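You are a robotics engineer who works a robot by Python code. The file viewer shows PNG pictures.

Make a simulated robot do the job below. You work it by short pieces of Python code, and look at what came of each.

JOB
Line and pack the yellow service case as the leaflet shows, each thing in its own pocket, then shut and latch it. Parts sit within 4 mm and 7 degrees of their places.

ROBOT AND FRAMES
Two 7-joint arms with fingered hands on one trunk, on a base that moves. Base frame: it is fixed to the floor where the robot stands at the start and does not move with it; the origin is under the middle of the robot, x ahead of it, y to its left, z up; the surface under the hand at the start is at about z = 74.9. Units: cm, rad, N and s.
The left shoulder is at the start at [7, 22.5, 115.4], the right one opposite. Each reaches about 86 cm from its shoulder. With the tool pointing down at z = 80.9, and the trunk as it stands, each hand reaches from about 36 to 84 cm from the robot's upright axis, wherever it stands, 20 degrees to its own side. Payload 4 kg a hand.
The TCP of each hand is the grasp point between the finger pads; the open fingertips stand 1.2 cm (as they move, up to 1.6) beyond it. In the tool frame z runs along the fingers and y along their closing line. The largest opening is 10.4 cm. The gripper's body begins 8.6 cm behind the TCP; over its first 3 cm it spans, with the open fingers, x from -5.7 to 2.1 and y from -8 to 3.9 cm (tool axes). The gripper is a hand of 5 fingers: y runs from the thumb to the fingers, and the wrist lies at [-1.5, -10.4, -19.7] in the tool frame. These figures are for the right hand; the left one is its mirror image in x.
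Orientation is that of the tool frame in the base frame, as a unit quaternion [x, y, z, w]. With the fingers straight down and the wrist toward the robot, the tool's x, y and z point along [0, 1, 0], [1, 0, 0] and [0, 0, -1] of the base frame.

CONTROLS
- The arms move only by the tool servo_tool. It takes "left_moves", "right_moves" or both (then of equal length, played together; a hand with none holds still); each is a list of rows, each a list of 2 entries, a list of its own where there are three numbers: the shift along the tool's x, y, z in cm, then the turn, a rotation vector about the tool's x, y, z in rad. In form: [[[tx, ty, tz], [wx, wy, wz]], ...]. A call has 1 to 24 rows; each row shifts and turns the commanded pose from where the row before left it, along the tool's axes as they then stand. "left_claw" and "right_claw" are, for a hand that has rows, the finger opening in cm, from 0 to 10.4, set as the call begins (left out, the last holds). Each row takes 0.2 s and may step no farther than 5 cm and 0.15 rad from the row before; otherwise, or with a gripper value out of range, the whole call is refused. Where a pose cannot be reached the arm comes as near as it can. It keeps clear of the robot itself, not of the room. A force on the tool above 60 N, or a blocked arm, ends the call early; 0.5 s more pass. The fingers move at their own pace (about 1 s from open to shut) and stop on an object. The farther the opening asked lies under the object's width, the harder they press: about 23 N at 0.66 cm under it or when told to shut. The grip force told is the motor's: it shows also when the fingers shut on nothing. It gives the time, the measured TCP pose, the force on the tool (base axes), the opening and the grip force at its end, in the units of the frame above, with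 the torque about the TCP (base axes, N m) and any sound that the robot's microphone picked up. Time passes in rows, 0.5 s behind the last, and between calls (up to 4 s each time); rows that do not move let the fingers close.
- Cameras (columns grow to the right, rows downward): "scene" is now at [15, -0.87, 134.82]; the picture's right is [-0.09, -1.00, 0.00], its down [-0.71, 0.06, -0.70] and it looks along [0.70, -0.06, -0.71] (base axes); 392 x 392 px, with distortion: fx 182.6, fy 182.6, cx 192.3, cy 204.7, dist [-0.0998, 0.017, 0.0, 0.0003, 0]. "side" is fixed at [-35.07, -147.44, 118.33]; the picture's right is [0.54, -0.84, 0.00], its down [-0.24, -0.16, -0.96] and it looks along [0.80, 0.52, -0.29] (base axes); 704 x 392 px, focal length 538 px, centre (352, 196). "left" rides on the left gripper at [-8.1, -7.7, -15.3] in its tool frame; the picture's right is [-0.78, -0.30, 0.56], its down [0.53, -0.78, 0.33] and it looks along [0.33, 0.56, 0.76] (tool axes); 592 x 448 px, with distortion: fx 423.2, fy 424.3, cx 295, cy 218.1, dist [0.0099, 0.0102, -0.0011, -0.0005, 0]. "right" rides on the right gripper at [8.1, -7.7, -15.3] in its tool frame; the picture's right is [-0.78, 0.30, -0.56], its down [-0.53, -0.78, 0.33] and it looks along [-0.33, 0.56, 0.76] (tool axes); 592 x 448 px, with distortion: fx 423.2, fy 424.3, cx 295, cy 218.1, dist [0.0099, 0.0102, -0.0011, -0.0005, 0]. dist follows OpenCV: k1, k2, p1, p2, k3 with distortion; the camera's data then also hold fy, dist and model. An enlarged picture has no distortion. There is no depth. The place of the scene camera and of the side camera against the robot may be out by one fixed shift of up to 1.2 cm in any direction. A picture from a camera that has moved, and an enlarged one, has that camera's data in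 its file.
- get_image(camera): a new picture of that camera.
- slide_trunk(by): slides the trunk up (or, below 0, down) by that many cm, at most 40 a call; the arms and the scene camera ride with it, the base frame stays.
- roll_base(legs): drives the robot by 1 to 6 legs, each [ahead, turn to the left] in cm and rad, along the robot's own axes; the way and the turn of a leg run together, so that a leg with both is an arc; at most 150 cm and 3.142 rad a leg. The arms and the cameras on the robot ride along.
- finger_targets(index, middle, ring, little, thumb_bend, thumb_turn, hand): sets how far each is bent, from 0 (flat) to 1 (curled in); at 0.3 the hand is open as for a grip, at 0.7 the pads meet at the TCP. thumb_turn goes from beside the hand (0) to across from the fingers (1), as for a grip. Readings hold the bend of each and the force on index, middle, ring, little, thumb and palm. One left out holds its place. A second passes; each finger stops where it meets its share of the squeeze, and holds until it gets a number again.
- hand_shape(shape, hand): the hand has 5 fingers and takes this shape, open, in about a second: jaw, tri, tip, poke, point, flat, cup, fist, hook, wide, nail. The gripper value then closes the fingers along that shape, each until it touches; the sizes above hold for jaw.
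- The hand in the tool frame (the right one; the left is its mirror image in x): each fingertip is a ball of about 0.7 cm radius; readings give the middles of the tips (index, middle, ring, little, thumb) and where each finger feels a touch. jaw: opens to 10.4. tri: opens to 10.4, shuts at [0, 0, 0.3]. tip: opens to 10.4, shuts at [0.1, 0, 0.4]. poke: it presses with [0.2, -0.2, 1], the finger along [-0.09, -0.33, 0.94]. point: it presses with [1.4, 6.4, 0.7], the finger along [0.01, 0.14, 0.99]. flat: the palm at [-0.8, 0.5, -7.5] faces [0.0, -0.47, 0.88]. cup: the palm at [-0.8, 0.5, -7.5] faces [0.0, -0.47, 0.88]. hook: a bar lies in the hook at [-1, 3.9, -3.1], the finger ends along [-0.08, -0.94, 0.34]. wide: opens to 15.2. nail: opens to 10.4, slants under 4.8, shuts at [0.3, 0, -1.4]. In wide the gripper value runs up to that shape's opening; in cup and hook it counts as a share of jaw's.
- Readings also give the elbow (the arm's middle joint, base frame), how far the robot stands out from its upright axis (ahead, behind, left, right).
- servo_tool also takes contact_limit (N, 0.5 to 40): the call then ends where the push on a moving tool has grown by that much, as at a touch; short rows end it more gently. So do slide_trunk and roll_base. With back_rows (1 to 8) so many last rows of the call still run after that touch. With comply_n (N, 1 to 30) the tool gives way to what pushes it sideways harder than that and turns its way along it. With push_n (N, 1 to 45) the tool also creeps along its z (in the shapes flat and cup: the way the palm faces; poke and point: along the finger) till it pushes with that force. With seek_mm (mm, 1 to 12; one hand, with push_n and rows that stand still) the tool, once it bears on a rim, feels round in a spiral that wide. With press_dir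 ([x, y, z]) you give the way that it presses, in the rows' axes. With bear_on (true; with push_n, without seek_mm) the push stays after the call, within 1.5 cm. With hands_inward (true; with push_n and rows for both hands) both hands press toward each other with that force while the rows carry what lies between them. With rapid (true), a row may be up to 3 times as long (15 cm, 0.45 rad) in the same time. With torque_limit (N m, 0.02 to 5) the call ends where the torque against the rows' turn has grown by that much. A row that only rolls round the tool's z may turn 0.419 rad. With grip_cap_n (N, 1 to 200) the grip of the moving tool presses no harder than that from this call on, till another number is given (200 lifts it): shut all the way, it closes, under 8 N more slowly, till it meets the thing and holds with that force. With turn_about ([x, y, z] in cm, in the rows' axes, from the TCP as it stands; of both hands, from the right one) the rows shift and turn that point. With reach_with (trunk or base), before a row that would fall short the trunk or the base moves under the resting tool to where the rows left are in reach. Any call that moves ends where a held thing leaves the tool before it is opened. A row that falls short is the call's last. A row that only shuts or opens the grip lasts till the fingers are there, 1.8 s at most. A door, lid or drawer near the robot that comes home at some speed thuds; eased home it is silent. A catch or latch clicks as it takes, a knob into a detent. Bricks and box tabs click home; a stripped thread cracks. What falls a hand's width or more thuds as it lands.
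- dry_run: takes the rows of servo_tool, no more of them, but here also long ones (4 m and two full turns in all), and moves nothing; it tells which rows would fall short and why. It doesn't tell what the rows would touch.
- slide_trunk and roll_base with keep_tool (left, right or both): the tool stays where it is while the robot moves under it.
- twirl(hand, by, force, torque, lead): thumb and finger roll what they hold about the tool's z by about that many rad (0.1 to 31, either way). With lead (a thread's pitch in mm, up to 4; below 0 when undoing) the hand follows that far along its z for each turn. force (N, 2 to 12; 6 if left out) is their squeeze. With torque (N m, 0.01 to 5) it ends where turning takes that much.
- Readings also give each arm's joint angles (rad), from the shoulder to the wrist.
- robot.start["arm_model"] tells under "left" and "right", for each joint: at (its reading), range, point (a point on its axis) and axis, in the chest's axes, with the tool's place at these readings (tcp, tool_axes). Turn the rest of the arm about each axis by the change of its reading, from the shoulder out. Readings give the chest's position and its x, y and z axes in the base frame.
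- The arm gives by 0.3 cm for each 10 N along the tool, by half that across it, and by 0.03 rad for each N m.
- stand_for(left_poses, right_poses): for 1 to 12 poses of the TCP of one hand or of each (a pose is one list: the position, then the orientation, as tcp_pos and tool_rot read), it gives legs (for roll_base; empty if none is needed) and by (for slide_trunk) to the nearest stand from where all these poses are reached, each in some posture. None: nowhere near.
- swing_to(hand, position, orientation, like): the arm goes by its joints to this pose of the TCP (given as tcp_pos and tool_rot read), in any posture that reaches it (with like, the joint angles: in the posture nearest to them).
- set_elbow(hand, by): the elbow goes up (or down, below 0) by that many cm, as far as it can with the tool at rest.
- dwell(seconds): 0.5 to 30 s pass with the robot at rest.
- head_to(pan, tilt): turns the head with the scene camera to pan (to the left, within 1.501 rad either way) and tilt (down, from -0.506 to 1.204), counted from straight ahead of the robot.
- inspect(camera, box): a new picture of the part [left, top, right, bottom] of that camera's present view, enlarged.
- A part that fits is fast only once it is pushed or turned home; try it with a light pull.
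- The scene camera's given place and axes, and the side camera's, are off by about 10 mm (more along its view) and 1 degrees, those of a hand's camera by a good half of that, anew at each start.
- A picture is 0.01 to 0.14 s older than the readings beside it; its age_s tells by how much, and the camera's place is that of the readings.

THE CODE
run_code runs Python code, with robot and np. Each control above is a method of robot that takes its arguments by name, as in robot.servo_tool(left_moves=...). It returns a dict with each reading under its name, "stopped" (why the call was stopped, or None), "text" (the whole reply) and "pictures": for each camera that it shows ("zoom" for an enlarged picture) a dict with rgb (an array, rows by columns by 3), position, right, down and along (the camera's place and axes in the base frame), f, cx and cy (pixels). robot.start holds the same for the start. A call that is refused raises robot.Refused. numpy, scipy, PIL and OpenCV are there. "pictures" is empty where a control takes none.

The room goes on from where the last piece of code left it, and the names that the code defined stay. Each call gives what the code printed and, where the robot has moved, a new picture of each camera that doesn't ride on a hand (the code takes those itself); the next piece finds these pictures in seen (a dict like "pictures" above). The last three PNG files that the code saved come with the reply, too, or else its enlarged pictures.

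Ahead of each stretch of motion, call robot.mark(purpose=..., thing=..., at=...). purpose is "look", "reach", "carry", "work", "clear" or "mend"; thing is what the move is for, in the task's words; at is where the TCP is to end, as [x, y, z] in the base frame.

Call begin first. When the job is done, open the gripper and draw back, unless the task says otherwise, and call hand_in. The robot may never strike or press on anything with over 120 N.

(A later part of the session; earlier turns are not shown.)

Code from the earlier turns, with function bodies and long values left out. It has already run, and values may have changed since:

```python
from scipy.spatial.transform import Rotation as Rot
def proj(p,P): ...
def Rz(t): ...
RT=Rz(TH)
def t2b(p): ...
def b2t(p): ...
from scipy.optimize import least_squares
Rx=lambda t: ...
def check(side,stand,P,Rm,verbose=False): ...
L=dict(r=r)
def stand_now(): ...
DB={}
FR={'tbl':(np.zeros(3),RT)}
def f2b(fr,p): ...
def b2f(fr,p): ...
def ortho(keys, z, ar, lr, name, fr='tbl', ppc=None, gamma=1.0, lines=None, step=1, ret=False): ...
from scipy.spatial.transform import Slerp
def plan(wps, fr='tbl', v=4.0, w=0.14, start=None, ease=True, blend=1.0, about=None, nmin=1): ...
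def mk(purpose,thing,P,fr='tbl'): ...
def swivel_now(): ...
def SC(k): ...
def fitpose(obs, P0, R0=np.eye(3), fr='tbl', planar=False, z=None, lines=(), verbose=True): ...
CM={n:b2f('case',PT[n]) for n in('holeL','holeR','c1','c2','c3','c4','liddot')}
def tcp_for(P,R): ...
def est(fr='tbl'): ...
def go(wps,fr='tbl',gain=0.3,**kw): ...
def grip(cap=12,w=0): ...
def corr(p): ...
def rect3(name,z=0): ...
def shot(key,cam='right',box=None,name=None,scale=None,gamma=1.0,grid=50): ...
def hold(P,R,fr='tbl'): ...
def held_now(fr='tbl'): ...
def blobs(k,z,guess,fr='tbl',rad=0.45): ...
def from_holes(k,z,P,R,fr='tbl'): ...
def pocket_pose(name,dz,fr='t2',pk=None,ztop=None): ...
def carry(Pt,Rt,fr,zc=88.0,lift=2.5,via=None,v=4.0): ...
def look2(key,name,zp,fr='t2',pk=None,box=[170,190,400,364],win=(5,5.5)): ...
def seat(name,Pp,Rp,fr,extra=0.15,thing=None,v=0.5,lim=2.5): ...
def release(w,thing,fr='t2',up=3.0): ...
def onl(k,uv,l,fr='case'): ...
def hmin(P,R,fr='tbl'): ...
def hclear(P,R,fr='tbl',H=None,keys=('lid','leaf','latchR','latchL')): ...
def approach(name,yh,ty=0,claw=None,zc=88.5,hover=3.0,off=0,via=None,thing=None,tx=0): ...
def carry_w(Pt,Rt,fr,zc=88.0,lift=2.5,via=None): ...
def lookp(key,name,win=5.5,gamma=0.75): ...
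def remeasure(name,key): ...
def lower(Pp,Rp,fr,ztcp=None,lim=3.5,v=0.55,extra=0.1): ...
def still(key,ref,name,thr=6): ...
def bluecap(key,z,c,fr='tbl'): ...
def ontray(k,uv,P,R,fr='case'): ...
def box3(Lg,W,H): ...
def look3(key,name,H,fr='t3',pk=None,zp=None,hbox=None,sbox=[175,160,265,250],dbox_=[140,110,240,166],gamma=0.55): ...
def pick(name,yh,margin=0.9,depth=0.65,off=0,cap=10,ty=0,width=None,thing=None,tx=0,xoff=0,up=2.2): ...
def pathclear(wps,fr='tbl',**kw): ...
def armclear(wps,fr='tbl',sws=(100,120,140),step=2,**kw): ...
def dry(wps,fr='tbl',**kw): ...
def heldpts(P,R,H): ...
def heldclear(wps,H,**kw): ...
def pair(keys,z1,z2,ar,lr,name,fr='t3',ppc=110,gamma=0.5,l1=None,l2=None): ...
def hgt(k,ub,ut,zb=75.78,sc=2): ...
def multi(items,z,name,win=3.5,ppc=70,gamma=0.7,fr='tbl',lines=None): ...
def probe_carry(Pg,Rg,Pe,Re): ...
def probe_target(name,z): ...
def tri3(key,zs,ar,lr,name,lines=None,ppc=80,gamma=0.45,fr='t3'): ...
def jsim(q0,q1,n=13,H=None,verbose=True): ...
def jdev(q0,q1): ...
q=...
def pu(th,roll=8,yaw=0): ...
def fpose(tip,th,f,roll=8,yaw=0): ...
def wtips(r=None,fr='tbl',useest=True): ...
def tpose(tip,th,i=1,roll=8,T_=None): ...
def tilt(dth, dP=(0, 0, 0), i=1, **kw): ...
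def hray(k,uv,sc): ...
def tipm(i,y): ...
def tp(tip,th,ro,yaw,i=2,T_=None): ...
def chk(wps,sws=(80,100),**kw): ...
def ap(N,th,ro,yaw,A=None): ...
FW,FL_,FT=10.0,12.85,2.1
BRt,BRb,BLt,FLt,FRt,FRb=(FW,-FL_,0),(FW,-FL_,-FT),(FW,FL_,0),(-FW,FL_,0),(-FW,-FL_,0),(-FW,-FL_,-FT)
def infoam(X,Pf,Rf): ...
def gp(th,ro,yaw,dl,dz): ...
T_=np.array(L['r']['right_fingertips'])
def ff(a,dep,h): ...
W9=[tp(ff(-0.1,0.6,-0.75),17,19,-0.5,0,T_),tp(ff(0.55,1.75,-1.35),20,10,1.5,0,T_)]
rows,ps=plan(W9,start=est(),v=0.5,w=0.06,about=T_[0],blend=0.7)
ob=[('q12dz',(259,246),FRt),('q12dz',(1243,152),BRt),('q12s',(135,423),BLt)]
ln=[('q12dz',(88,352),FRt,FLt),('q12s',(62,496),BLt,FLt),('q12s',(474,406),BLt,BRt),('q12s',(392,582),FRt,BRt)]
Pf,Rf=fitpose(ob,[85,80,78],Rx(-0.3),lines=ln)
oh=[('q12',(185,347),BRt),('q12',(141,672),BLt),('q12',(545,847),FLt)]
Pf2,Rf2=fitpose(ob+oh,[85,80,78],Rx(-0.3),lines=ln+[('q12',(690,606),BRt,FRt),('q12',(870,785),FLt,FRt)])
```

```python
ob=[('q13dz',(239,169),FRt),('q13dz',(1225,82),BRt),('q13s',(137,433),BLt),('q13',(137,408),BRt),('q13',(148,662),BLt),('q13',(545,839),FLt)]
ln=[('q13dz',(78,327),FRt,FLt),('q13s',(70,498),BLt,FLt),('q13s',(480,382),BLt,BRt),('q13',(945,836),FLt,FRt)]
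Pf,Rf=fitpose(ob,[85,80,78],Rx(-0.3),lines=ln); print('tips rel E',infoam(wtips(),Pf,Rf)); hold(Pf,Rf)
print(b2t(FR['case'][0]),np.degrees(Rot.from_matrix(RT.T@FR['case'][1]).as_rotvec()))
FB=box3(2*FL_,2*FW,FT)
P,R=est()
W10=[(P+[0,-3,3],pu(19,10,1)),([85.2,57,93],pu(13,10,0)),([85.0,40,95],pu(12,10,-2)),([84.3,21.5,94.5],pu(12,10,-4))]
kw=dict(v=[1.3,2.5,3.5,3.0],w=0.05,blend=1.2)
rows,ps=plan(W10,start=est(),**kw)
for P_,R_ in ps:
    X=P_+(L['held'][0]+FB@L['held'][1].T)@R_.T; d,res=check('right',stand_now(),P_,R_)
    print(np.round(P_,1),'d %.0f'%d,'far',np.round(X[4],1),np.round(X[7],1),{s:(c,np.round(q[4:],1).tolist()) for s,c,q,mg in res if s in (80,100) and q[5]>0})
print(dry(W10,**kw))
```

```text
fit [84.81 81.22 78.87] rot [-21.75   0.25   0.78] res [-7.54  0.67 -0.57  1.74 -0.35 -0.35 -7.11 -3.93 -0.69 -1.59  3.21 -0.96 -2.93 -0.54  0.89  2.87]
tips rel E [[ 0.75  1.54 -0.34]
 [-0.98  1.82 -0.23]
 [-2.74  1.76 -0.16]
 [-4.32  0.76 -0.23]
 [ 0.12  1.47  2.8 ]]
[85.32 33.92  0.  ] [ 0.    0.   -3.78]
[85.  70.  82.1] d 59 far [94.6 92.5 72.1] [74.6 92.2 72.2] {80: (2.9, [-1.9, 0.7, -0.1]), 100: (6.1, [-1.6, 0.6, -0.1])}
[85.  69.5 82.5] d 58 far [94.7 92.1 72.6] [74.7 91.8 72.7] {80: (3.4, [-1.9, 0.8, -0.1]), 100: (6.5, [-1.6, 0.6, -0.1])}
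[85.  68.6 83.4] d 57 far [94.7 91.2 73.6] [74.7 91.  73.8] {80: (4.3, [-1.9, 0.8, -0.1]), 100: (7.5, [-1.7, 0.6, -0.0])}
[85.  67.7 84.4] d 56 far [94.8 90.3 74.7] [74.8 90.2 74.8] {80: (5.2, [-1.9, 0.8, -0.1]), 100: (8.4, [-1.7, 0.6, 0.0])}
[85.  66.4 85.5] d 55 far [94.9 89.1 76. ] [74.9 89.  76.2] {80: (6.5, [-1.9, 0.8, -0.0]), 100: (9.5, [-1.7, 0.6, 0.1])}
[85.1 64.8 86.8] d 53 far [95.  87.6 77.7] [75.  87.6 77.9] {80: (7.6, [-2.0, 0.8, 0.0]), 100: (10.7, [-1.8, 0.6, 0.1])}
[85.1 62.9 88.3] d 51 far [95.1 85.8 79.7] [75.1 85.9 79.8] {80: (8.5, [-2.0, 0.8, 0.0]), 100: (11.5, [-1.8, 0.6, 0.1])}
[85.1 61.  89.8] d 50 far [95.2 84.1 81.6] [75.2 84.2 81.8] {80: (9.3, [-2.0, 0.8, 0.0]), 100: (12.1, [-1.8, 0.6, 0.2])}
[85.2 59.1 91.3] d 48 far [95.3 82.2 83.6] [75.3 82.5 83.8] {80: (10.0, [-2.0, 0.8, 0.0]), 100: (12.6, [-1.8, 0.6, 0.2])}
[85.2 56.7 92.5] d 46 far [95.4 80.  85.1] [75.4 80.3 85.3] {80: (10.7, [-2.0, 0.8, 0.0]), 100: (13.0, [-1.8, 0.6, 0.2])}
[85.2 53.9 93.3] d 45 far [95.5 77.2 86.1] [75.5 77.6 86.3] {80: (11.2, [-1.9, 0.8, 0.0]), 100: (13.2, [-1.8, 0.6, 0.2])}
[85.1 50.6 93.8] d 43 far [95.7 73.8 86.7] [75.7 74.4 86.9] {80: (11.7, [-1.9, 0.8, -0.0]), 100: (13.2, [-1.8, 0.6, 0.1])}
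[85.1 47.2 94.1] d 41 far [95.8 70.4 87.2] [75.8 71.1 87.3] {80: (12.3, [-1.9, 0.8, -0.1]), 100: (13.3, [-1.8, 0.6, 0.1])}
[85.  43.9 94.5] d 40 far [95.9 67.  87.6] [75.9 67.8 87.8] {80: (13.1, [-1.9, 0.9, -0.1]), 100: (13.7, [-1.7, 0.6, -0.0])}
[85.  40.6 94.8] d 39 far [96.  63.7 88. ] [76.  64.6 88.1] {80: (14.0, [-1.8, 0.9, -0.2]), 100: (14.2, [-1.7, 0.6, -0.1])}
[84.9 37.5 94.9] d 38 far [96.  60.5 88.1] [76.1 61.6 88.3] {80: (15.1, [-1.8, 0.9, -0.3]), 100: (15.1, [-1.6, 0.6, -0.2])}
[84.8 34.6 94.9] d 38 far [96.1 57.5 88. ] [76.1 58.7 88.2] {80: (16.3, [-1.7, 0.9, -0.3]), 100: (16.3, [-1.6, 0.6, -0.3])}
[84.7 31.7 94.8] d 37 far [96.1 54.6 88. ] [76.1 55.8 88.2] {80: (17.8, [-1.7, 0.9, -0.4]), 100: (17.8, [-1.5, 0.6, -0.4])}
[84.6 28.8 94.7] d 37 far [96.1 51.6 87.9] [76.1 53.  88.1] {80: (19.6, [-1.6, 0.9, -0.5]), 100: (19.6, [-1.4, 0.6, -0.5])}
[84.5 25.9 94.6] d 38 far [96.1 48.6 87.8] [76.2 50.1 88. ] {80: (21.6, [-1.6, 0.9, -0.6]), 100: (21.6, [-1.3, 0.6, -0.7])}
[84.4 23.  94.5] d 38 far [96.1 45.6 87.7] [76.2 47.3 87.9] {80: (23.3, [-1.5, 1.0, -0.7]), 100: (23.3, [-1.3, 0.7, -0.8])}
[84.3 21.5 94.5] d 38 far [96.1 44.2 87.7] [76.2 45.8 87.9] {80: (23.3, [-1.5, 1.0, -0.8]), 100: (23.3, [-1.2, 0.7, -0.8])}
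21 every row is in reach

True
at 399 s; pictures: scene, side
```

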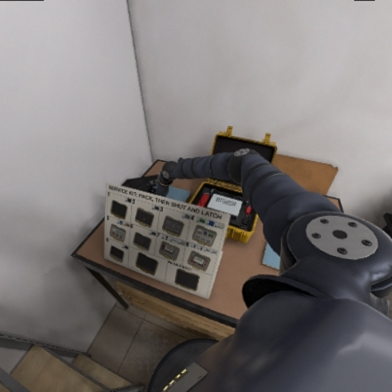

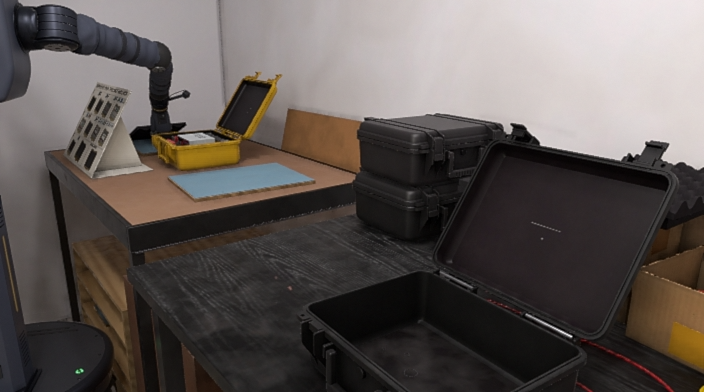

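```python
W10=[(P+[0,-3,3],pu(19,10,1)),([85.2,57,93],pu(13,10,0)),([85.0,40,94.5],pu(12,10,-2))]
mk('carry','lid foam',[84.3,19,90])
r=go(W10,v=[1.3,2.5,3.5],w=0.05,blend=1.2); print(r['right_fingertips'],swivel_now())
shot('q14','right',None,'a1.png',gamma=0.5); shot('q14d','side',[120,85,265,166],'a3.png',gamma=0.55); shot('q14s','scene',[130,135,280,255],'a2.png',gamma=0.6);
```

```text
t 402.2 stop None | tcp [93.8   9.37 94.42] tbl [85.36 39.99 94.42] F [-0.6, 0.6, -0.6] T [-0.01, 0.01, -0.03] w 1.29 gf 16.3
   q [1.401, 1.838, -1.792, 1.953, -1.628, 0.483, -0.122] elb [ 69.79  -3.54 120.32] chest [24.58, 10.74, 119.55] ff [8.9, 4.7, 2.2, 0.6, 16.3, 0.1] clear {'case': (21.9, 5.9)}
   right_touch [[0.61, 0.83, 0.4], [-1.09, 0.73, 0.39], [-2.68, 0.53, 0.03], [-4.29, 0.41, -1.23], [-0.02, -1.28, 0.31]]
   rows 15 tbl [85.36 39.99 94.42] err [ 0.36 -0.01 -0.08] rot err [-0.24  0.17 -0.05]
[[0.64, 1.29, 0.39], [-1.24, 1.11, 0.42], [-2.66, 0.9, 0.02], [-4.33, 0.93, -1.35], [0.1, -1.84, 0.29]] (105.63251294916712, 39.18672975393104)
at 402 s; pictures: scene, side, a1.png, a3.png, a2.png
```

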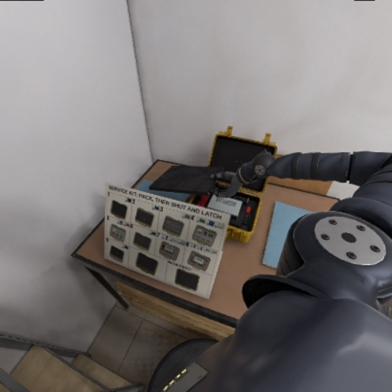

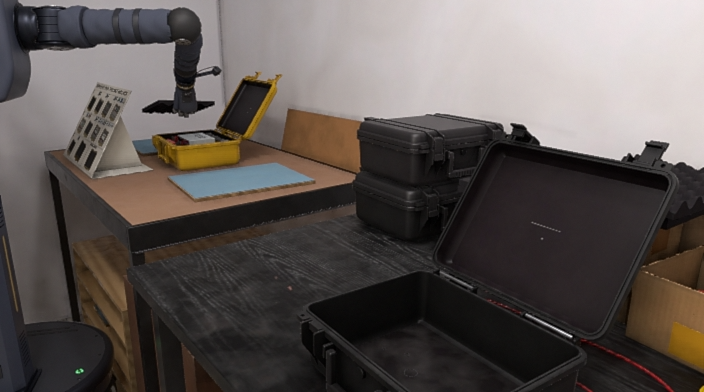

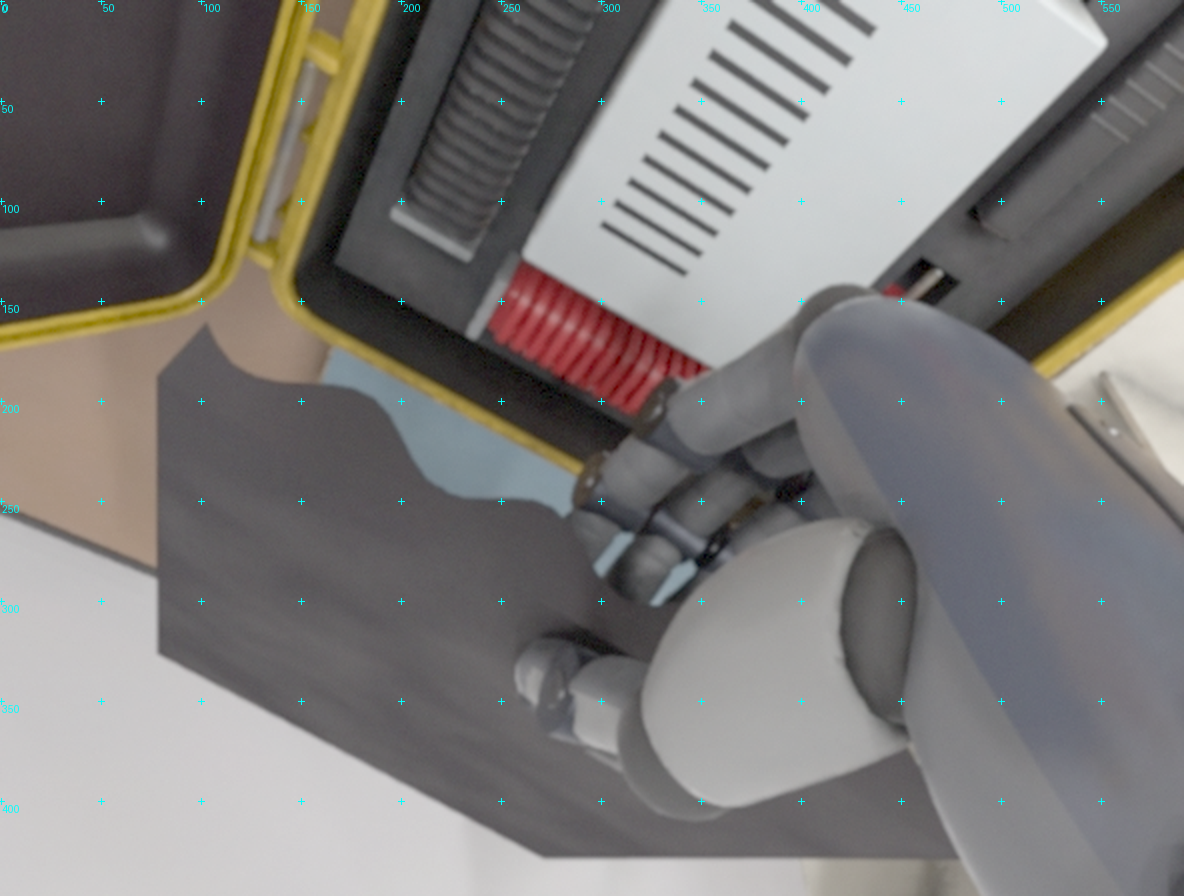

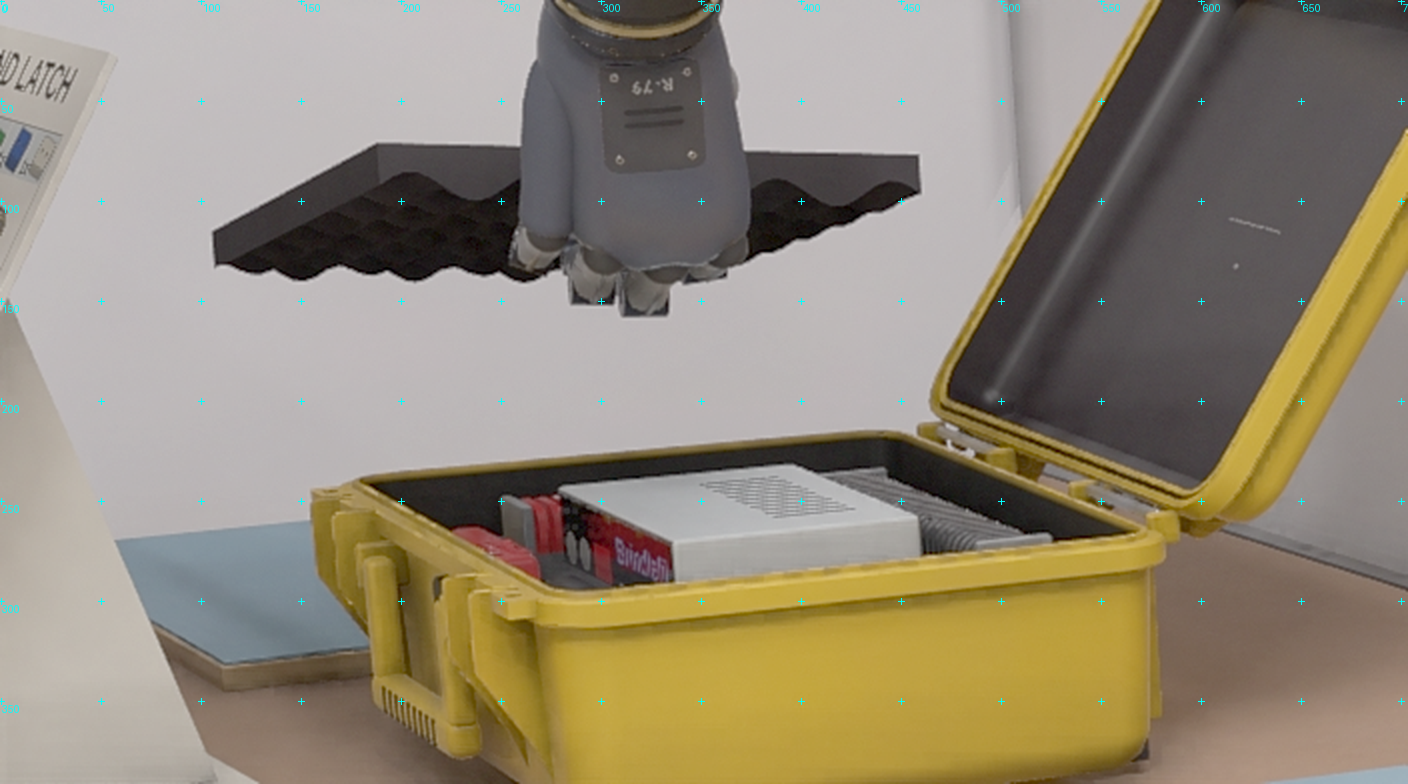

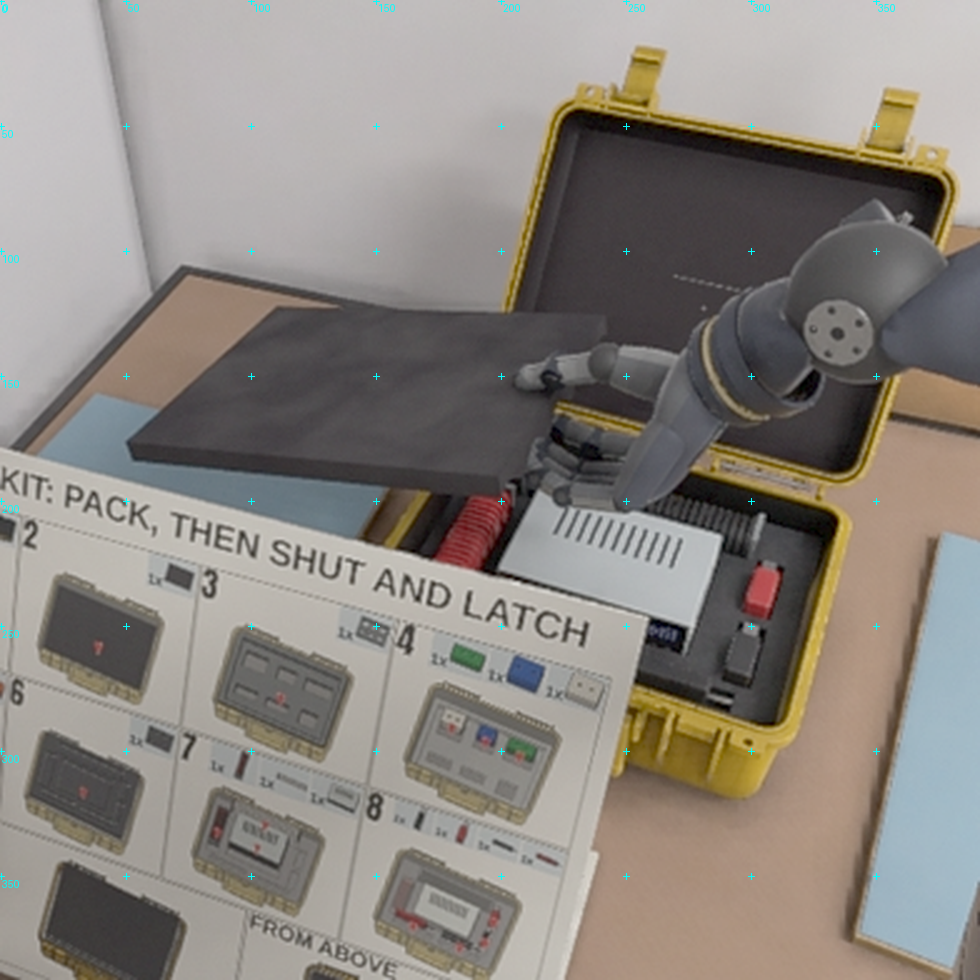

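```python
ob=[('q14d',(377,144),FRt),('q14d',(918,156),BRt),('q14d',(213,232),FLt),('q14s',(128,442),FLt),('q14s',(280,308),BLt),('q14s',(606,317),BRt)]
oh=[('q14',(158,377),BRt),('q14',(160,653),BLt),('q14',(543,856),FLt)]
Pf,Rf=fitpose(ob,[85,50,92],Rx(-0.2)); print('tips rel E',infoam(wtips(),Pf,Rf))
Pf2,Rf2=fitpose(ob+oh,[85,50,92],Rx(-0.2),lines=[('q14',(955,858),FLt,FRt)]); print('tips rel E',infoam(wtips(),Pf2,Rf2))
o,Rc=FR['case']
oc=[('q14d',(331,493),CM['holeL']),('q14d',(514,594),CM['holeR']),('q14s',(748,742),CM['holeR']),('q14s',(703,308),CM['liddot']),('q14d',(1235,266),CM['liddot']),('q14s',(590,91),(25.0,11.82,102.7)),('q14s',(930,156),(25.0,-11.82,102.7))]
Pc,Rc=fitpose(oc,b2t(o),RT.T@Rc,planar=True)
shot('q14c','scene',[185,170,265,240]); shot('q14e','side',[145,120,245,176])
def rr(a,l,rad,n=6):
    pts=[]
    for sa,sl,t0 in ((1,1,0),(-1,1,90),(-1,-1,180),(1,-1,270)):
        for t in np.radians(np.linspace(t0,t0+90,n)): pts.append((sa*(a-rad)+rad*np.cos(t),sl*(l-rad)+rad*np.sin(t)))
    return pts+pts[:1]
FR['c2']=(t2b(Pc),RT@Rc)
ortho('q14',83.5,(-14,14),(-4,17),'a1.png','c2',gamma=0.6,lines=[rr(10.35,13.35,1.2),rr(11.3,14.3,2)])
ortho('q14c',83.5,(-14,14),(-17,17),'a2.png','c2',gamma=0.6,lines=[rr(10.35,13.35,1.2),rr(11.3,14.3,2)])
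ortho('q14e',83.5,(-14,14),(-17,17),'a3.png','c2',gamma=0.6,lines=[rr(10.35,13.35,1.2),rr(11.3,14.3,2)])
```

```text
fit [85.71 51.15 92.95] rot [-12.82   5.06  -3.4 ] res [-2.   -0.15  2.93  0.35 -0.73  0.52 -0.97  0.03  0.03 -0.87  0.32 -0.59]
tips rel E [[ 0.85  1.93 -0.13]
 [-1.01  2.25 -0.11]
 [-2.49  2.08 -0.03]
 [-4.35  1.   -0.23]
 [ 0.03  1.87  2.94]]
fit [85.56 51.45 92.95] rot [-12.99   4.67  -3.35] res [-5.42  0.02 -0.63 -1.34 -3.65  1.58 -2.85  0.7  -1.76 -0.95 -1.7  -1.09 -2.33 -4.19 -3.38 -1.87  1.33  0.56 -0.35]
tips rel E [[ 0.99  1.65 -0.23]
 [-0.87  1.98 -0.19]
 [-2.34  1.81 -0.1 ]
 [-4.2   0.72 -0.29]
 [ 0.2   1.58  2.85]]
fit [85.35 33.84  0.  ] rot [ 0.    0.   -3.49] res [-0.36 -0.69  0.01  0.92 -0.17 -0.19 -0.21 -0.25 -0.1  -0.79  0.01 -0.21  1.07 -1.35]
at 402 s; pictures: a1.png, a2.png, a3.png
```

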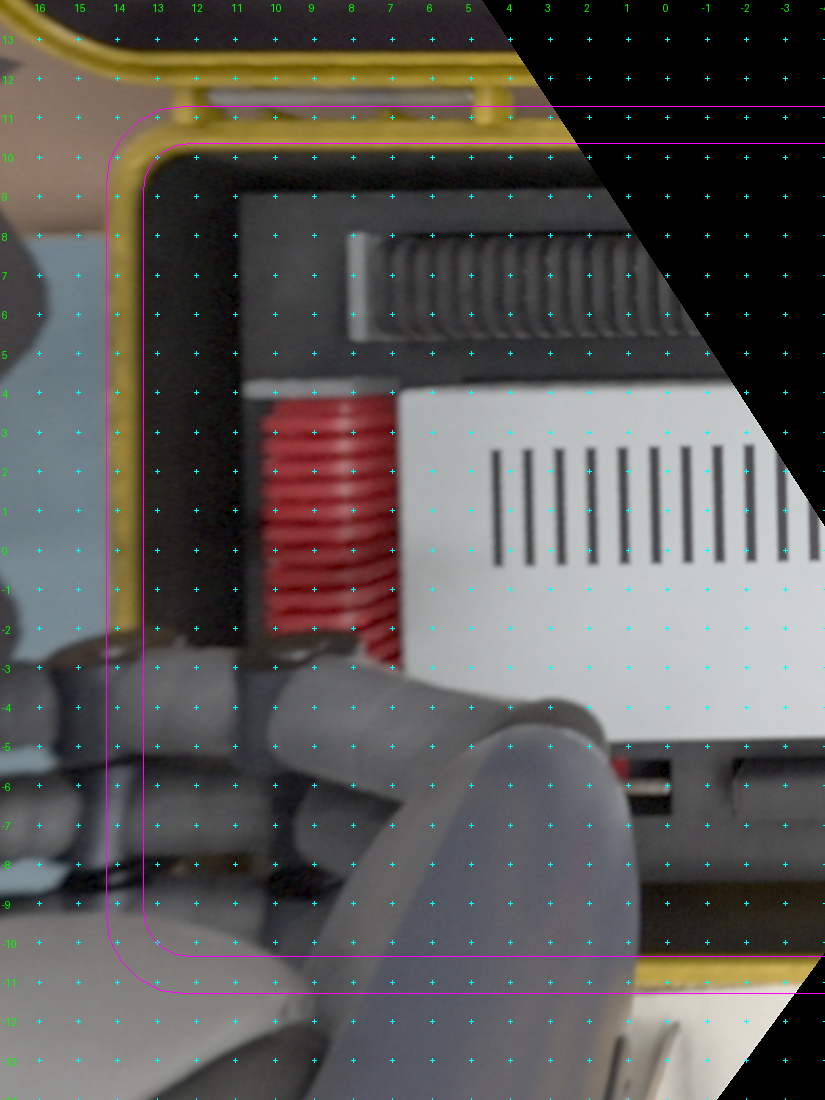

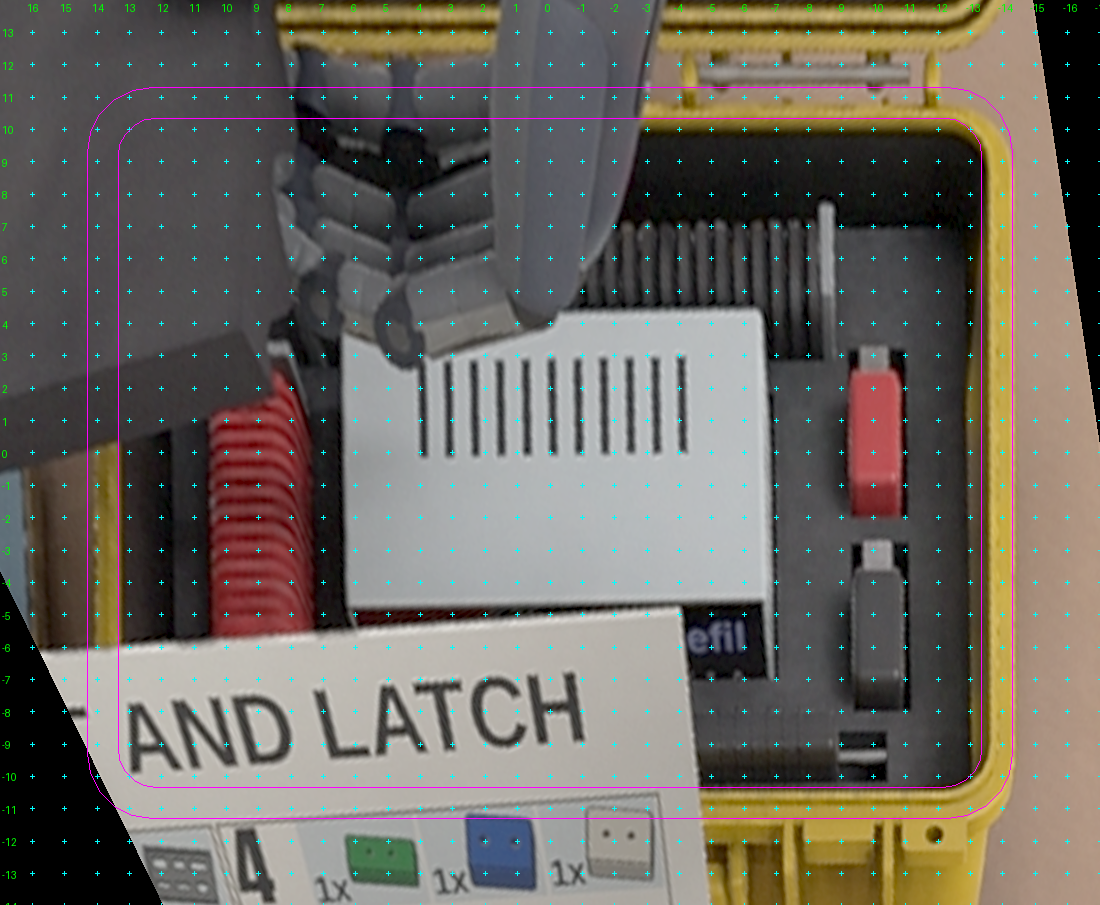

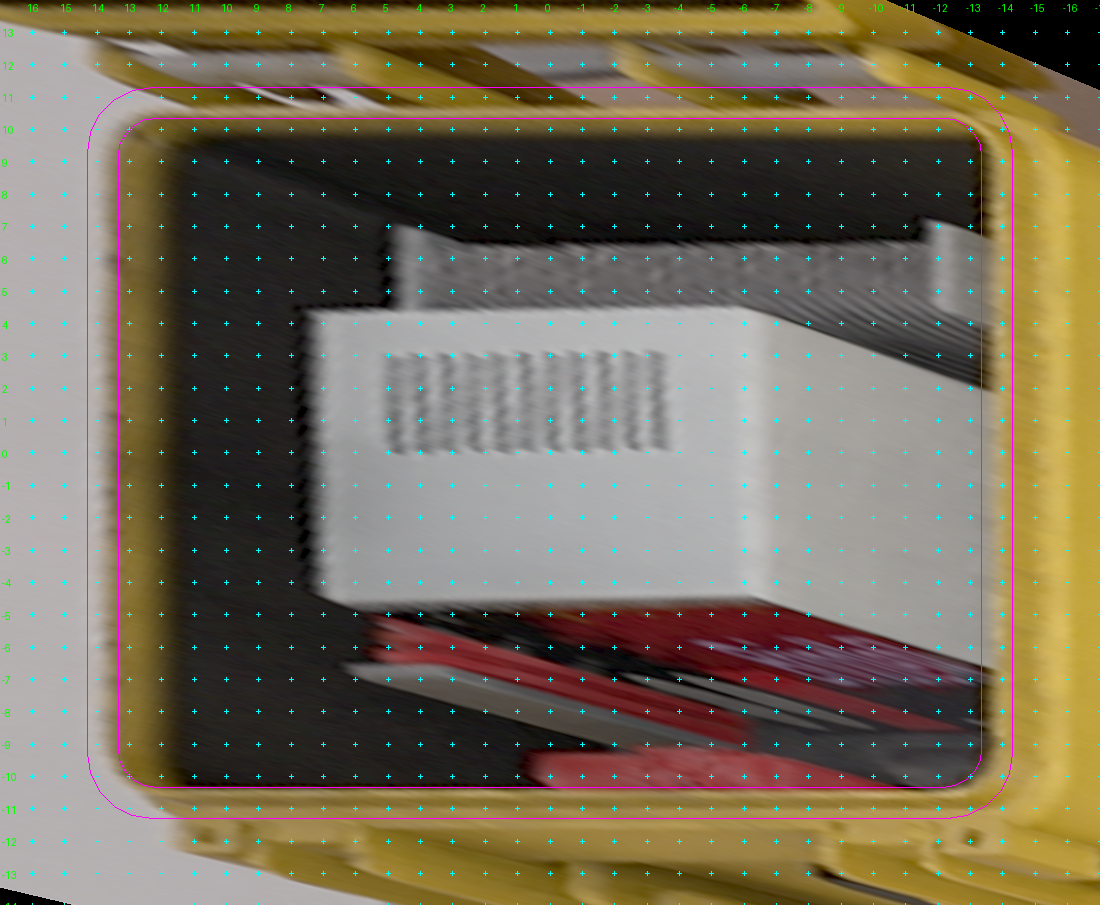

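```python
Pm,Rm=(Pf+Pf2)/2,Rot.from_matrix([Rf,Rf2]).mean().as_matrix(); hold(Pm,Rm)
def foam_at(al,short,dz,a=0.0,yaw=0.0):
    # pose (tbl) of the foam tilted by al about the PSU's left top edge, ending `short` cm to the right when laid flat
    Rl=Rz(np.radians(yaw))@Rx(-np.radians(al)); piv=np.array([a,6.3,83.65+dz]); Pl=piv+Rl@[0,-short-6.3,FT]
    return b2t(f2b('c2',Pl)),RT.T@FR['c2'][1]@Rl
Pt,Rt=tcp_for(*foam_at(9,4.2,0.7)); print(Pt,Rt)
P,R=est()
W11=[([Pt[0]+0.5,26,93.3],Slerp([0,1],Rot.from_matrix([R,Rt]))(0.85).as_matrix()),(Pt+[0,0.6,1.8],Rt),(Pt,Rt)]
kw=dict(v=[3.0,2.0,0.9],w=0.05,blend=1.0)
rows,ps=plan(W11,start=est(),**kw)
for P_,R_ in ps:
    X=P_+(L['held'][0]+FB@L['held'][1].T)@R_.T; d,res=check('right',stand_now(),P_,R_)
    print(np.round(P_,1),'d %.0f'%d,'far',np.round(b2f('c2',t2b(X[4])),1),np.round(b2f('c2',t2b(X[7])),1),'near',np.round(b2f('c2',t2b(X[5])),1),{s:np.round(q,1).tolist() for s,c,q,mg in res if s in (100,) and q[5]>0})
if dry(W11,**kw):
    mk('carry','lid foam',Pt)
    r=go(W11,**kw); print(r['right_fingertips'],swivel_now())
    shot('q15','right',None,'a1.png',gamma=0.5); shot('q15d','side',[135,100,255,167],'a3.png',gamma=0.55); shot('q15s','scene',[180,165,275,250],'a2.png',gamma=0.6);
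```

```text
[84.56 18.73 88.8 ] [[ 0.97  0.07  0.22]
 [-0.2  -0.14  0.97]
 [ 0.1  -0.99 -0.13]]
[85.1 40.  94.5] d 39 far [ 8.9 29.4 87.2] [-11.   29.6  88.8] near [ 9.2  4.4 93. ] {100: [1.7, 1.9, -2.0, 2.0, -1.7, 0.6, -0.1]}
[85.1 38.6 94.4] d 39 far [ 9.  28.1 87.3] [-10.9  28.2  88.7] near [ 9.3  3.  93. ] {100: [1.7, 1.9, -2.0, 2.0, -1.7, 0.6, -0.2]}
[85.1 35.8 94.1] d 38 far [ 9.2 25.3 87.5] [-10.7  25.4  88.7] near [ 9.4  0.2 92.8] {100: [1.7, 2.0, -2.0, 2.0, -1.6, 0.5, -0.3]}
[85.1 32.9 93.9] d 38 far [ 9.5 22.6 87.7] [-10.5  22.7  88.6] near [ 9.6 -2.6 92.7] {100: [1.7, 2.1, -2.0, 2.0, -1.5, 0.5, -0.4]}
[85.1 30.1 93.6] d 38 far [ 9.7 19.8 87.9] [-10.3  19.9  88.5] near [ 9.8 -5.4 92.6] {100: [1.7, 2.2, -2.0, 2.0, -1.4, 0.5, -0.6]}
[85.  27.4 93.4] d 38 far [ 9.9 17.2 87.9] [-10.1  17.2  88.3] near [ 9.9 -8.1 92.4] {100: [1.7, 2.2, -2.0, 2.0, -1.3, 0.5, -0.8]}
[85.  25.1 92.9] d 39 far [10.  15.  87.7] [-10.   15.   87.9] near [ 10.  -10.3  92. ] {100: [1.7, 2.3, -2.1, 2.0, -1.3, 0.6, -0.9]}
[84.9 23.3 92.2] d 39 far [10.  13.2 87.2] [-10.   13.2  87.3] near [ 10.  -12.2  91.3] {100: [1.7, 2.3, -2.1, 1.9, -1.2, 0.6, -1.0]}
[84.7 21.5 91.5] d 40 far [10.  11.4 86.6] [-10.   11.4  86.6] near [ 10.  -13.9  90.7] {100: [1.7, 2.4, -2.1, 1.9, -1.2, 0.6, -1.1]}
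[84.6 20.1 90.8] d 41 far [10.  10.  85.9] [-10.   10.   85.9] near [ 10.  -15.4  90. ] {100: [1.7, 2.4, -2.1, 1.9, -1.1, 0.6, -1.2]}
[84.6 19.2 90. ] d 41 far [10.   9.1 85.2] [-10.    9.1  85.2] near [ 10.  -16.3  89.2] {100: [1.7, 2.4, -2.1, 1.9, -1.1, 0.6, -1.2]}
[84.6 18.9 89.2] d 42 far [10.   8.8 84.4] [-10.    8.8  84.4] near [ 10.  -16.6  88.4] {100: [1.8, 2.4, -2.1, 1.9, -1.1, 0.6, -1.2]}
[84.6 18.7 88.8] d 42 far [10.   8.6 84. ] [-10.    8.6  84. ] near [ 10.  -16.8  88. ] {100: [1.8, 2.4, -2.2, 1.8, -1.1, 0.6, -1.2]}
12 every row is in reach

t 405.1 stop None | tcp [ 86.21 -10.47  89.01] tbl [84.79 18.76 89.01] F [-0.2, -0.1, -0.3] T [0.0, 0.02, -0.03] w 1.24 gf 16.2
   q [1.766, 2.419, -2.159, 1.833, -1.08, 0.616, -1.253] elb [ 55.04 -14.64 114.18] chest [24.35, 10.63, 119.78] ff [8.2, 4.8, 2.3, 0.8, 15.9, 0.1] clear {'table': (23.3, 8.6), 'case': (22.7, 2.1)}
   right_touch [[0.58, 0.85, 0.48], [-1.12, 0.56, 0.42], [-2.71, 0.59, 0.1], [-4.2, 0.39, -1.2], [-0.09, -1.35, 0.31]]
   rows 12 tbl [84.79 18.76 89.01] err [0.24 0.03 0.21] rot err [-0.3   0.02  0.1 ]
[[0.64, 1.29, 0.39], [-1.24, 1.11, 0.42], [-2.66, 0.9, 0.02], [-4.33, 0.93, -1.35], [-0.03, -1.81, 0.34]] (100.67525252172103, 42.153496464736634)
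at 405 s; pictures: scene, side, a1.png, a3.png, a2.png
```

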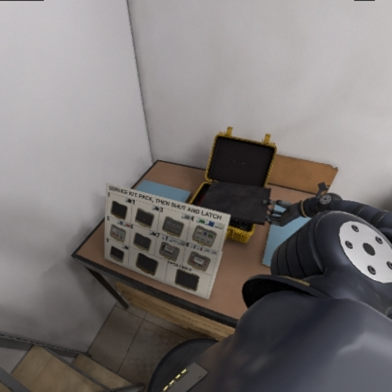

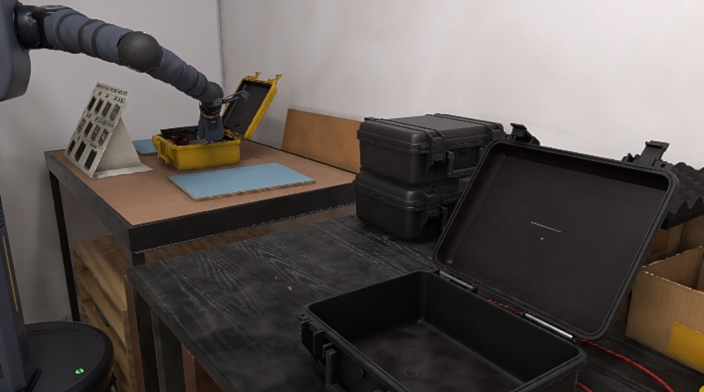

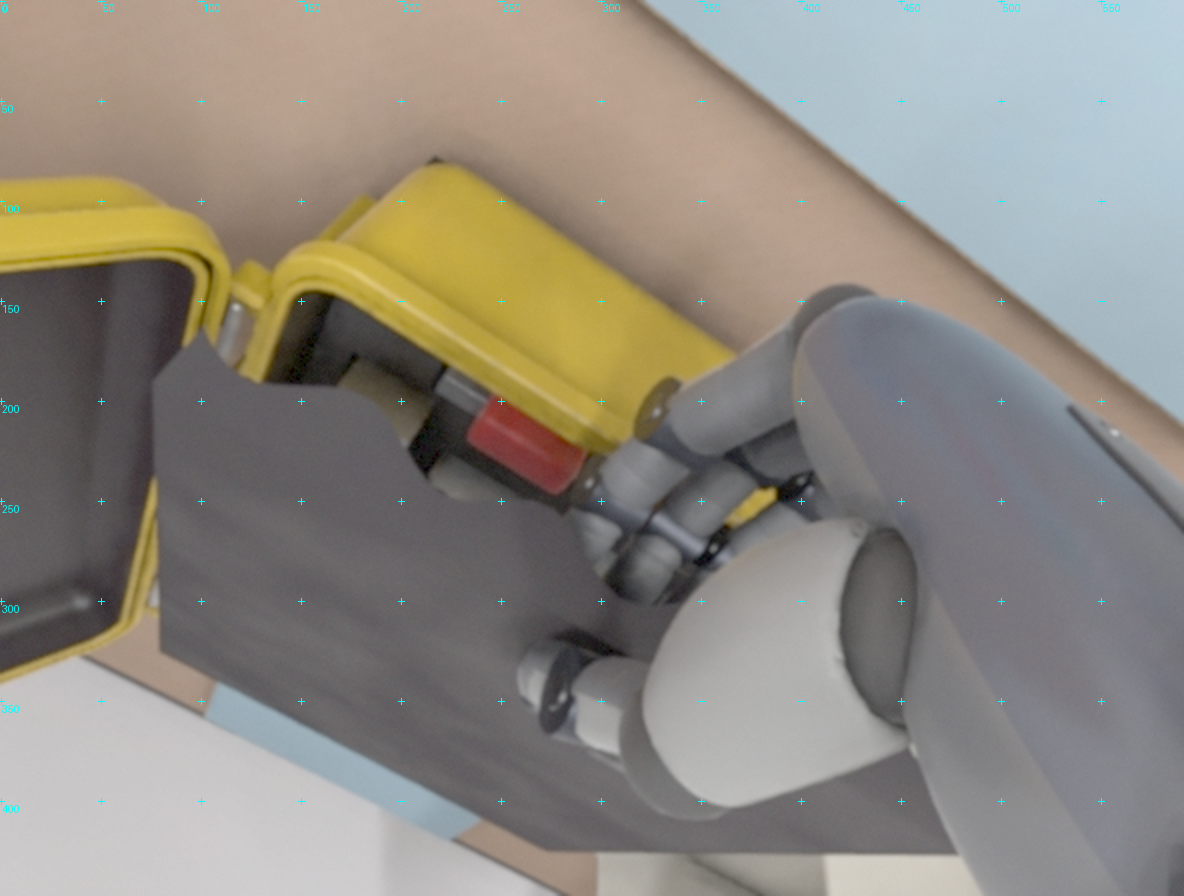

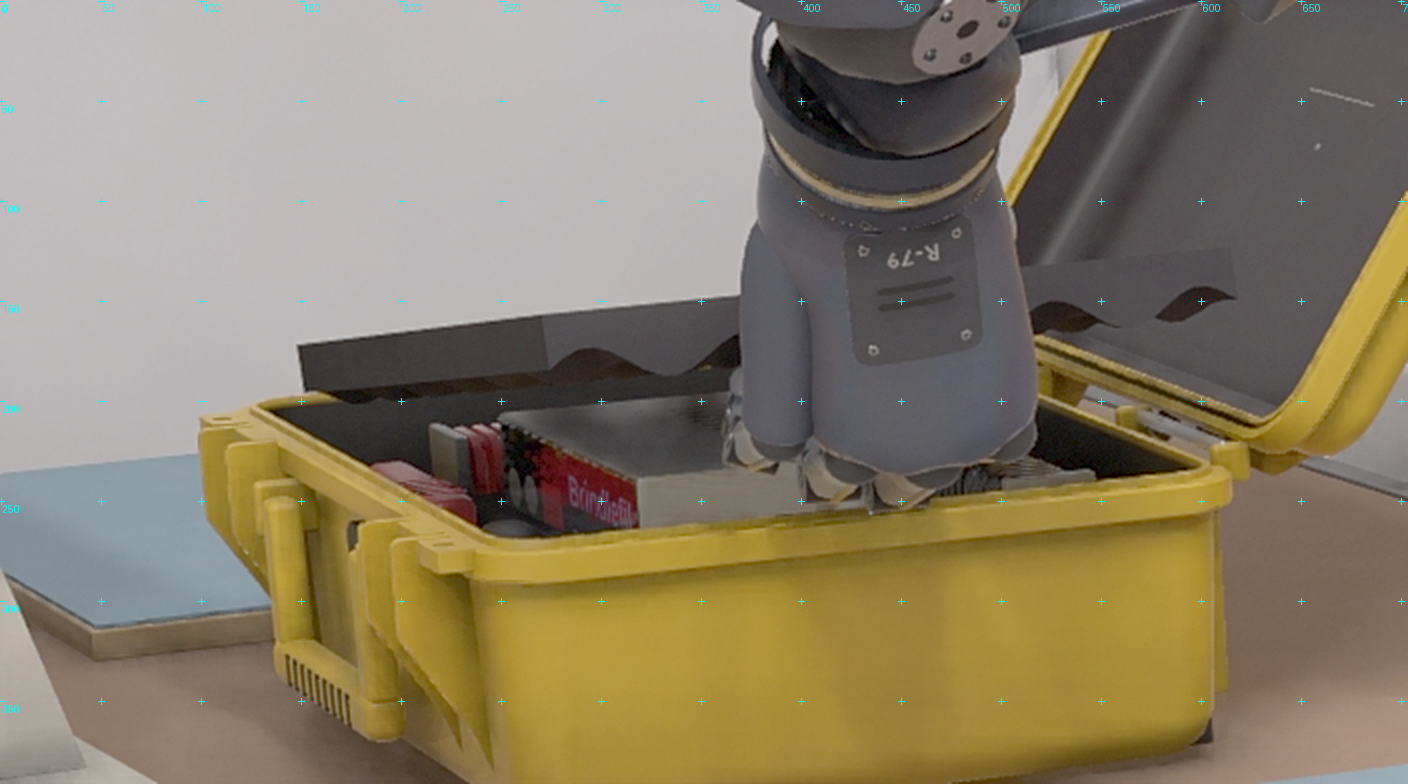

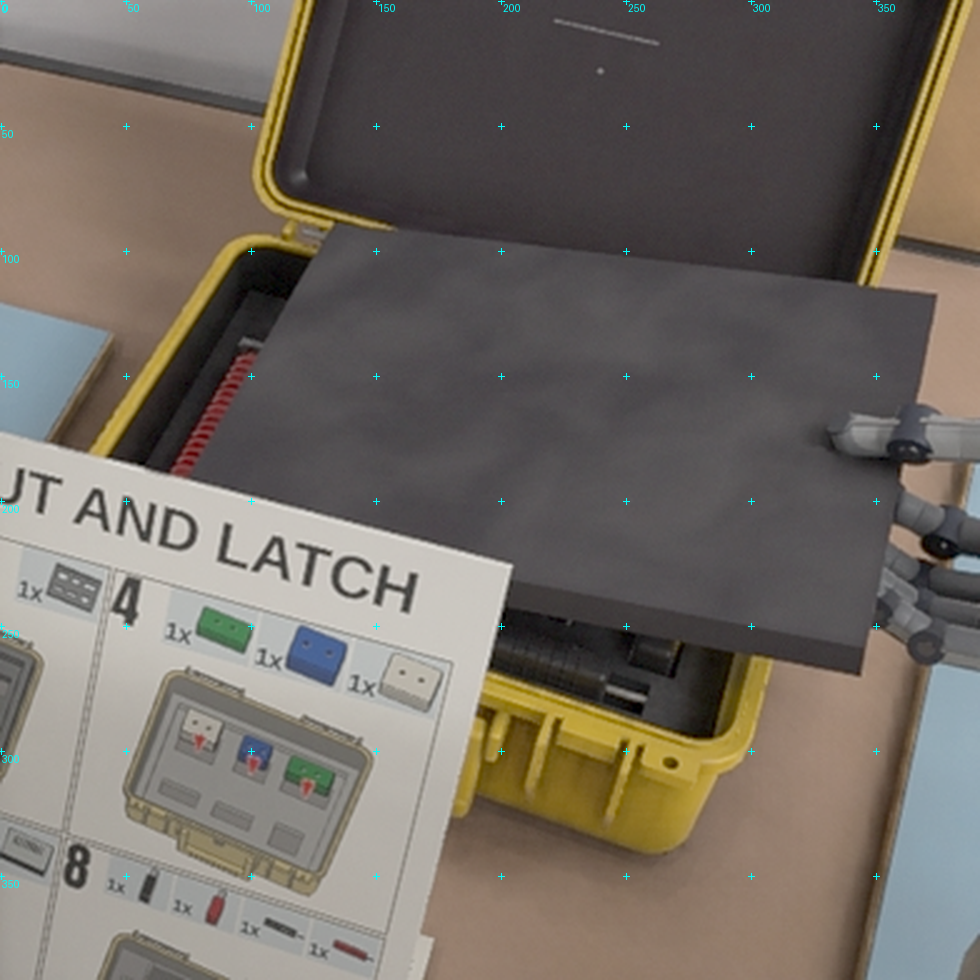

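```python
o,Rc=FR['c2']
oc2=[('q15d',(222,418),CM['holeL']),('q15d',(443,541),CM['holeR']),('q15d',(1317,146),CM['liddot']),('q15s',(670,762),CM['holeR']),('q15s',(600,70),CM['liddot'])]
Pc,Rc=fitpose(oc2,b2t(o),RT.T@Rc,planar=True)
def fitfoam(obs,lines,P0,R0,fr='c2',free=True):
    qs={k:corr(DB[k]) for k in {o[0] for o in obs+lines}}
    def res(x):
        P=np.array(P0)+x[:3]; R=Rot.from_rotvec(x[3:6]).as_matrix()@R0; s=np.array([1+x[6]/FW,1+x[7]/FL_,1])
        e=[proj(qs[k],f2b(fr,P+R@(s*m)))[0]-(np.array(uv)/SC(k)-.5) for k,uv,m in obs]
        for k,uv,A,B in lines:
            a,b=proj(qs[k],f2b(fr,P+(np.array([A,B],float)*s)@R.T)); d=(b-a)/np.linalg.norm(b-a); v=np.array(uv)/SC(k)-.5-a; e.append([d[0]*v[1]-d[1]*v[0]])
        return np.concatenate(e+[x[6:8]*(0.3 if free else 300)])
    f=least_squares(res,np.zeros(8),x_scale='jac'); P=np.array(P0)+f.x[:3]; R=Rot.from_rotvec(f.x[3:6]).as_matrix()@R0
    print('foam',P,'rot',np.degrees(Rot.from_matrix(R).as_rotvec()),'half sizes',FW+f.x[6],FL_+f.x[7],'res',f.fun[:-2]); return P,R
ob=[('q15d',(297,345),FLt),('q15d',(542,316),FRt),('q15d',(1232,249),BRt),('q15s',(335,224),BLt),('q15s',(937,294),BRt),('q15s',(863,644),FRt)]
ln=[('q15s',(200,478),BLt,FLt),('q15s',(512,580),FLt,FRt)]
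fitfoam(ob,ln,[0,-4,88],Rx(-0.16)); Pf,Rf=fitfoam(ob,ln,[0,-4,88],Rx(-0.16),free=False)
print('gap at PSU edge',[float((np.array([a,6.3,83.65])-Pf)@Rf[:,2]+FT) for a in (-4.5,4.5)])
Ph,Rh=held_now(); print('expected',b2f('c2',t2b(Ph)))
```

```text
fit [85.33 33.81  0.  ] rot [ 0.    0.   -3.62] res [ 0.5   0.31  0.05  1.92 -0.17 -0.87 -0.4   0.15 -0.3   0.17]
foam [ 0.05 -3.89 88.08] rot [-9.58 -0.6   0.77] half sizes 9.868788267554226 12.681323700162432 res [-0.26  0.3   0.71 -0.47 -0.17 -0.17  1.7   0.22 -0.99  0.01  0.35  1.17 -1.47  0.04]
foam [ 0.13 -3.8  88.02] rot [-9.77 -0.43  0.51] half sizes 9.998632263913501 12.849264736764049 res [-1.31  1.35 -1.11 -0.95  3.28  0.1   0.77 -0.44  0.43 -0.49  0.64  1.86 -3.74 -0.43]
gap at PSU edge [-0.4533574821005839, -0.5267010351845034]
expected [ 0.06 -3.73 88.11]
at 405 s; pictures: none, as the robot has not moved
```

```python
Pfa=np.array([0.09,-3.85,88.05]); Rfa=Rot.from_rotvec(np.radians([-9.7,-0.5,0.75])).as_matrix()
hold(b2t(f2b('c2',Pfa)),RT.T@FR['c2'][1]@Rfa)
TO=np.array([[0.62,5.78,0.37],[-1.1,5.94,0.42],[-2.79,6.03,0.0],[-4.32,5.71,-1.84],[0,-5.9,0.2]])
for sh in (4.2,4.7):
    Pt,Rt=tcp_for(*foam_at(9.5,sh,-0.05)); print(sh,Pt)
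    for y in (1.2,3.5,4.8,5.9):
        T_=TO.copy(); T_[:4,1]=y; print('  ',y,np.round([b2f('c2',t2b(Pt+Rt@t)) for t in T_[:3]],2).tolist())
shot('lt1','side',[225,62,295,101],'a1.png',gamma=0.7); shot('lt2','side',[620,130,690,169],'a2.png',gamma=0.45); shot('lt3','side',[400,120,530,240],'a3.png',gamma=0.45);
```

```text
4.2 [84.4  18.89 88.18]
   1.2 [[0.71, -14.88, 87.01], [-0.97, -14.56, 86.84], [-2.7, -14.71, 86.73]]
   3.5 [[0.88, -15.2, 84.73], [-0.8, -14.88, 84.57], [-2.53, -15.02, 84.46]]
   4.8 [[0.97, -15.38, 83.45], [-0.71, -15.06, 83.28], [-2.44, -15.2, 83.17]]
   5.9 [[1.05, -15.53, 82.36], [-0.63, -15.21, 82.2], [-2.36, -15.36, 82.09]]
4.7 [84.37 18.4  88.26]
   1.2 [[0.71, -15.38, 87.09], [-0.97, -15.06, 86.92], [-2.7, -15.2, 86.81]]
   3.5 [[0.88, -15.69, 84.82], [-0.8, -15.37, 84.65], [-2.53, -15.52, 84.54]]
   4.8 [[0.97, -15.88, 83.53], [-0.71, -15.55, 83.36], [-2.44, -15.7, 83.26]]
   5.9 [[1.05, -16.03, 82.45], [-0.63, -15.71, 82.28], [-2.36, -15.85, 82.17]]
at 405 s; pictures: a1.png, a2.png, a3.png
```

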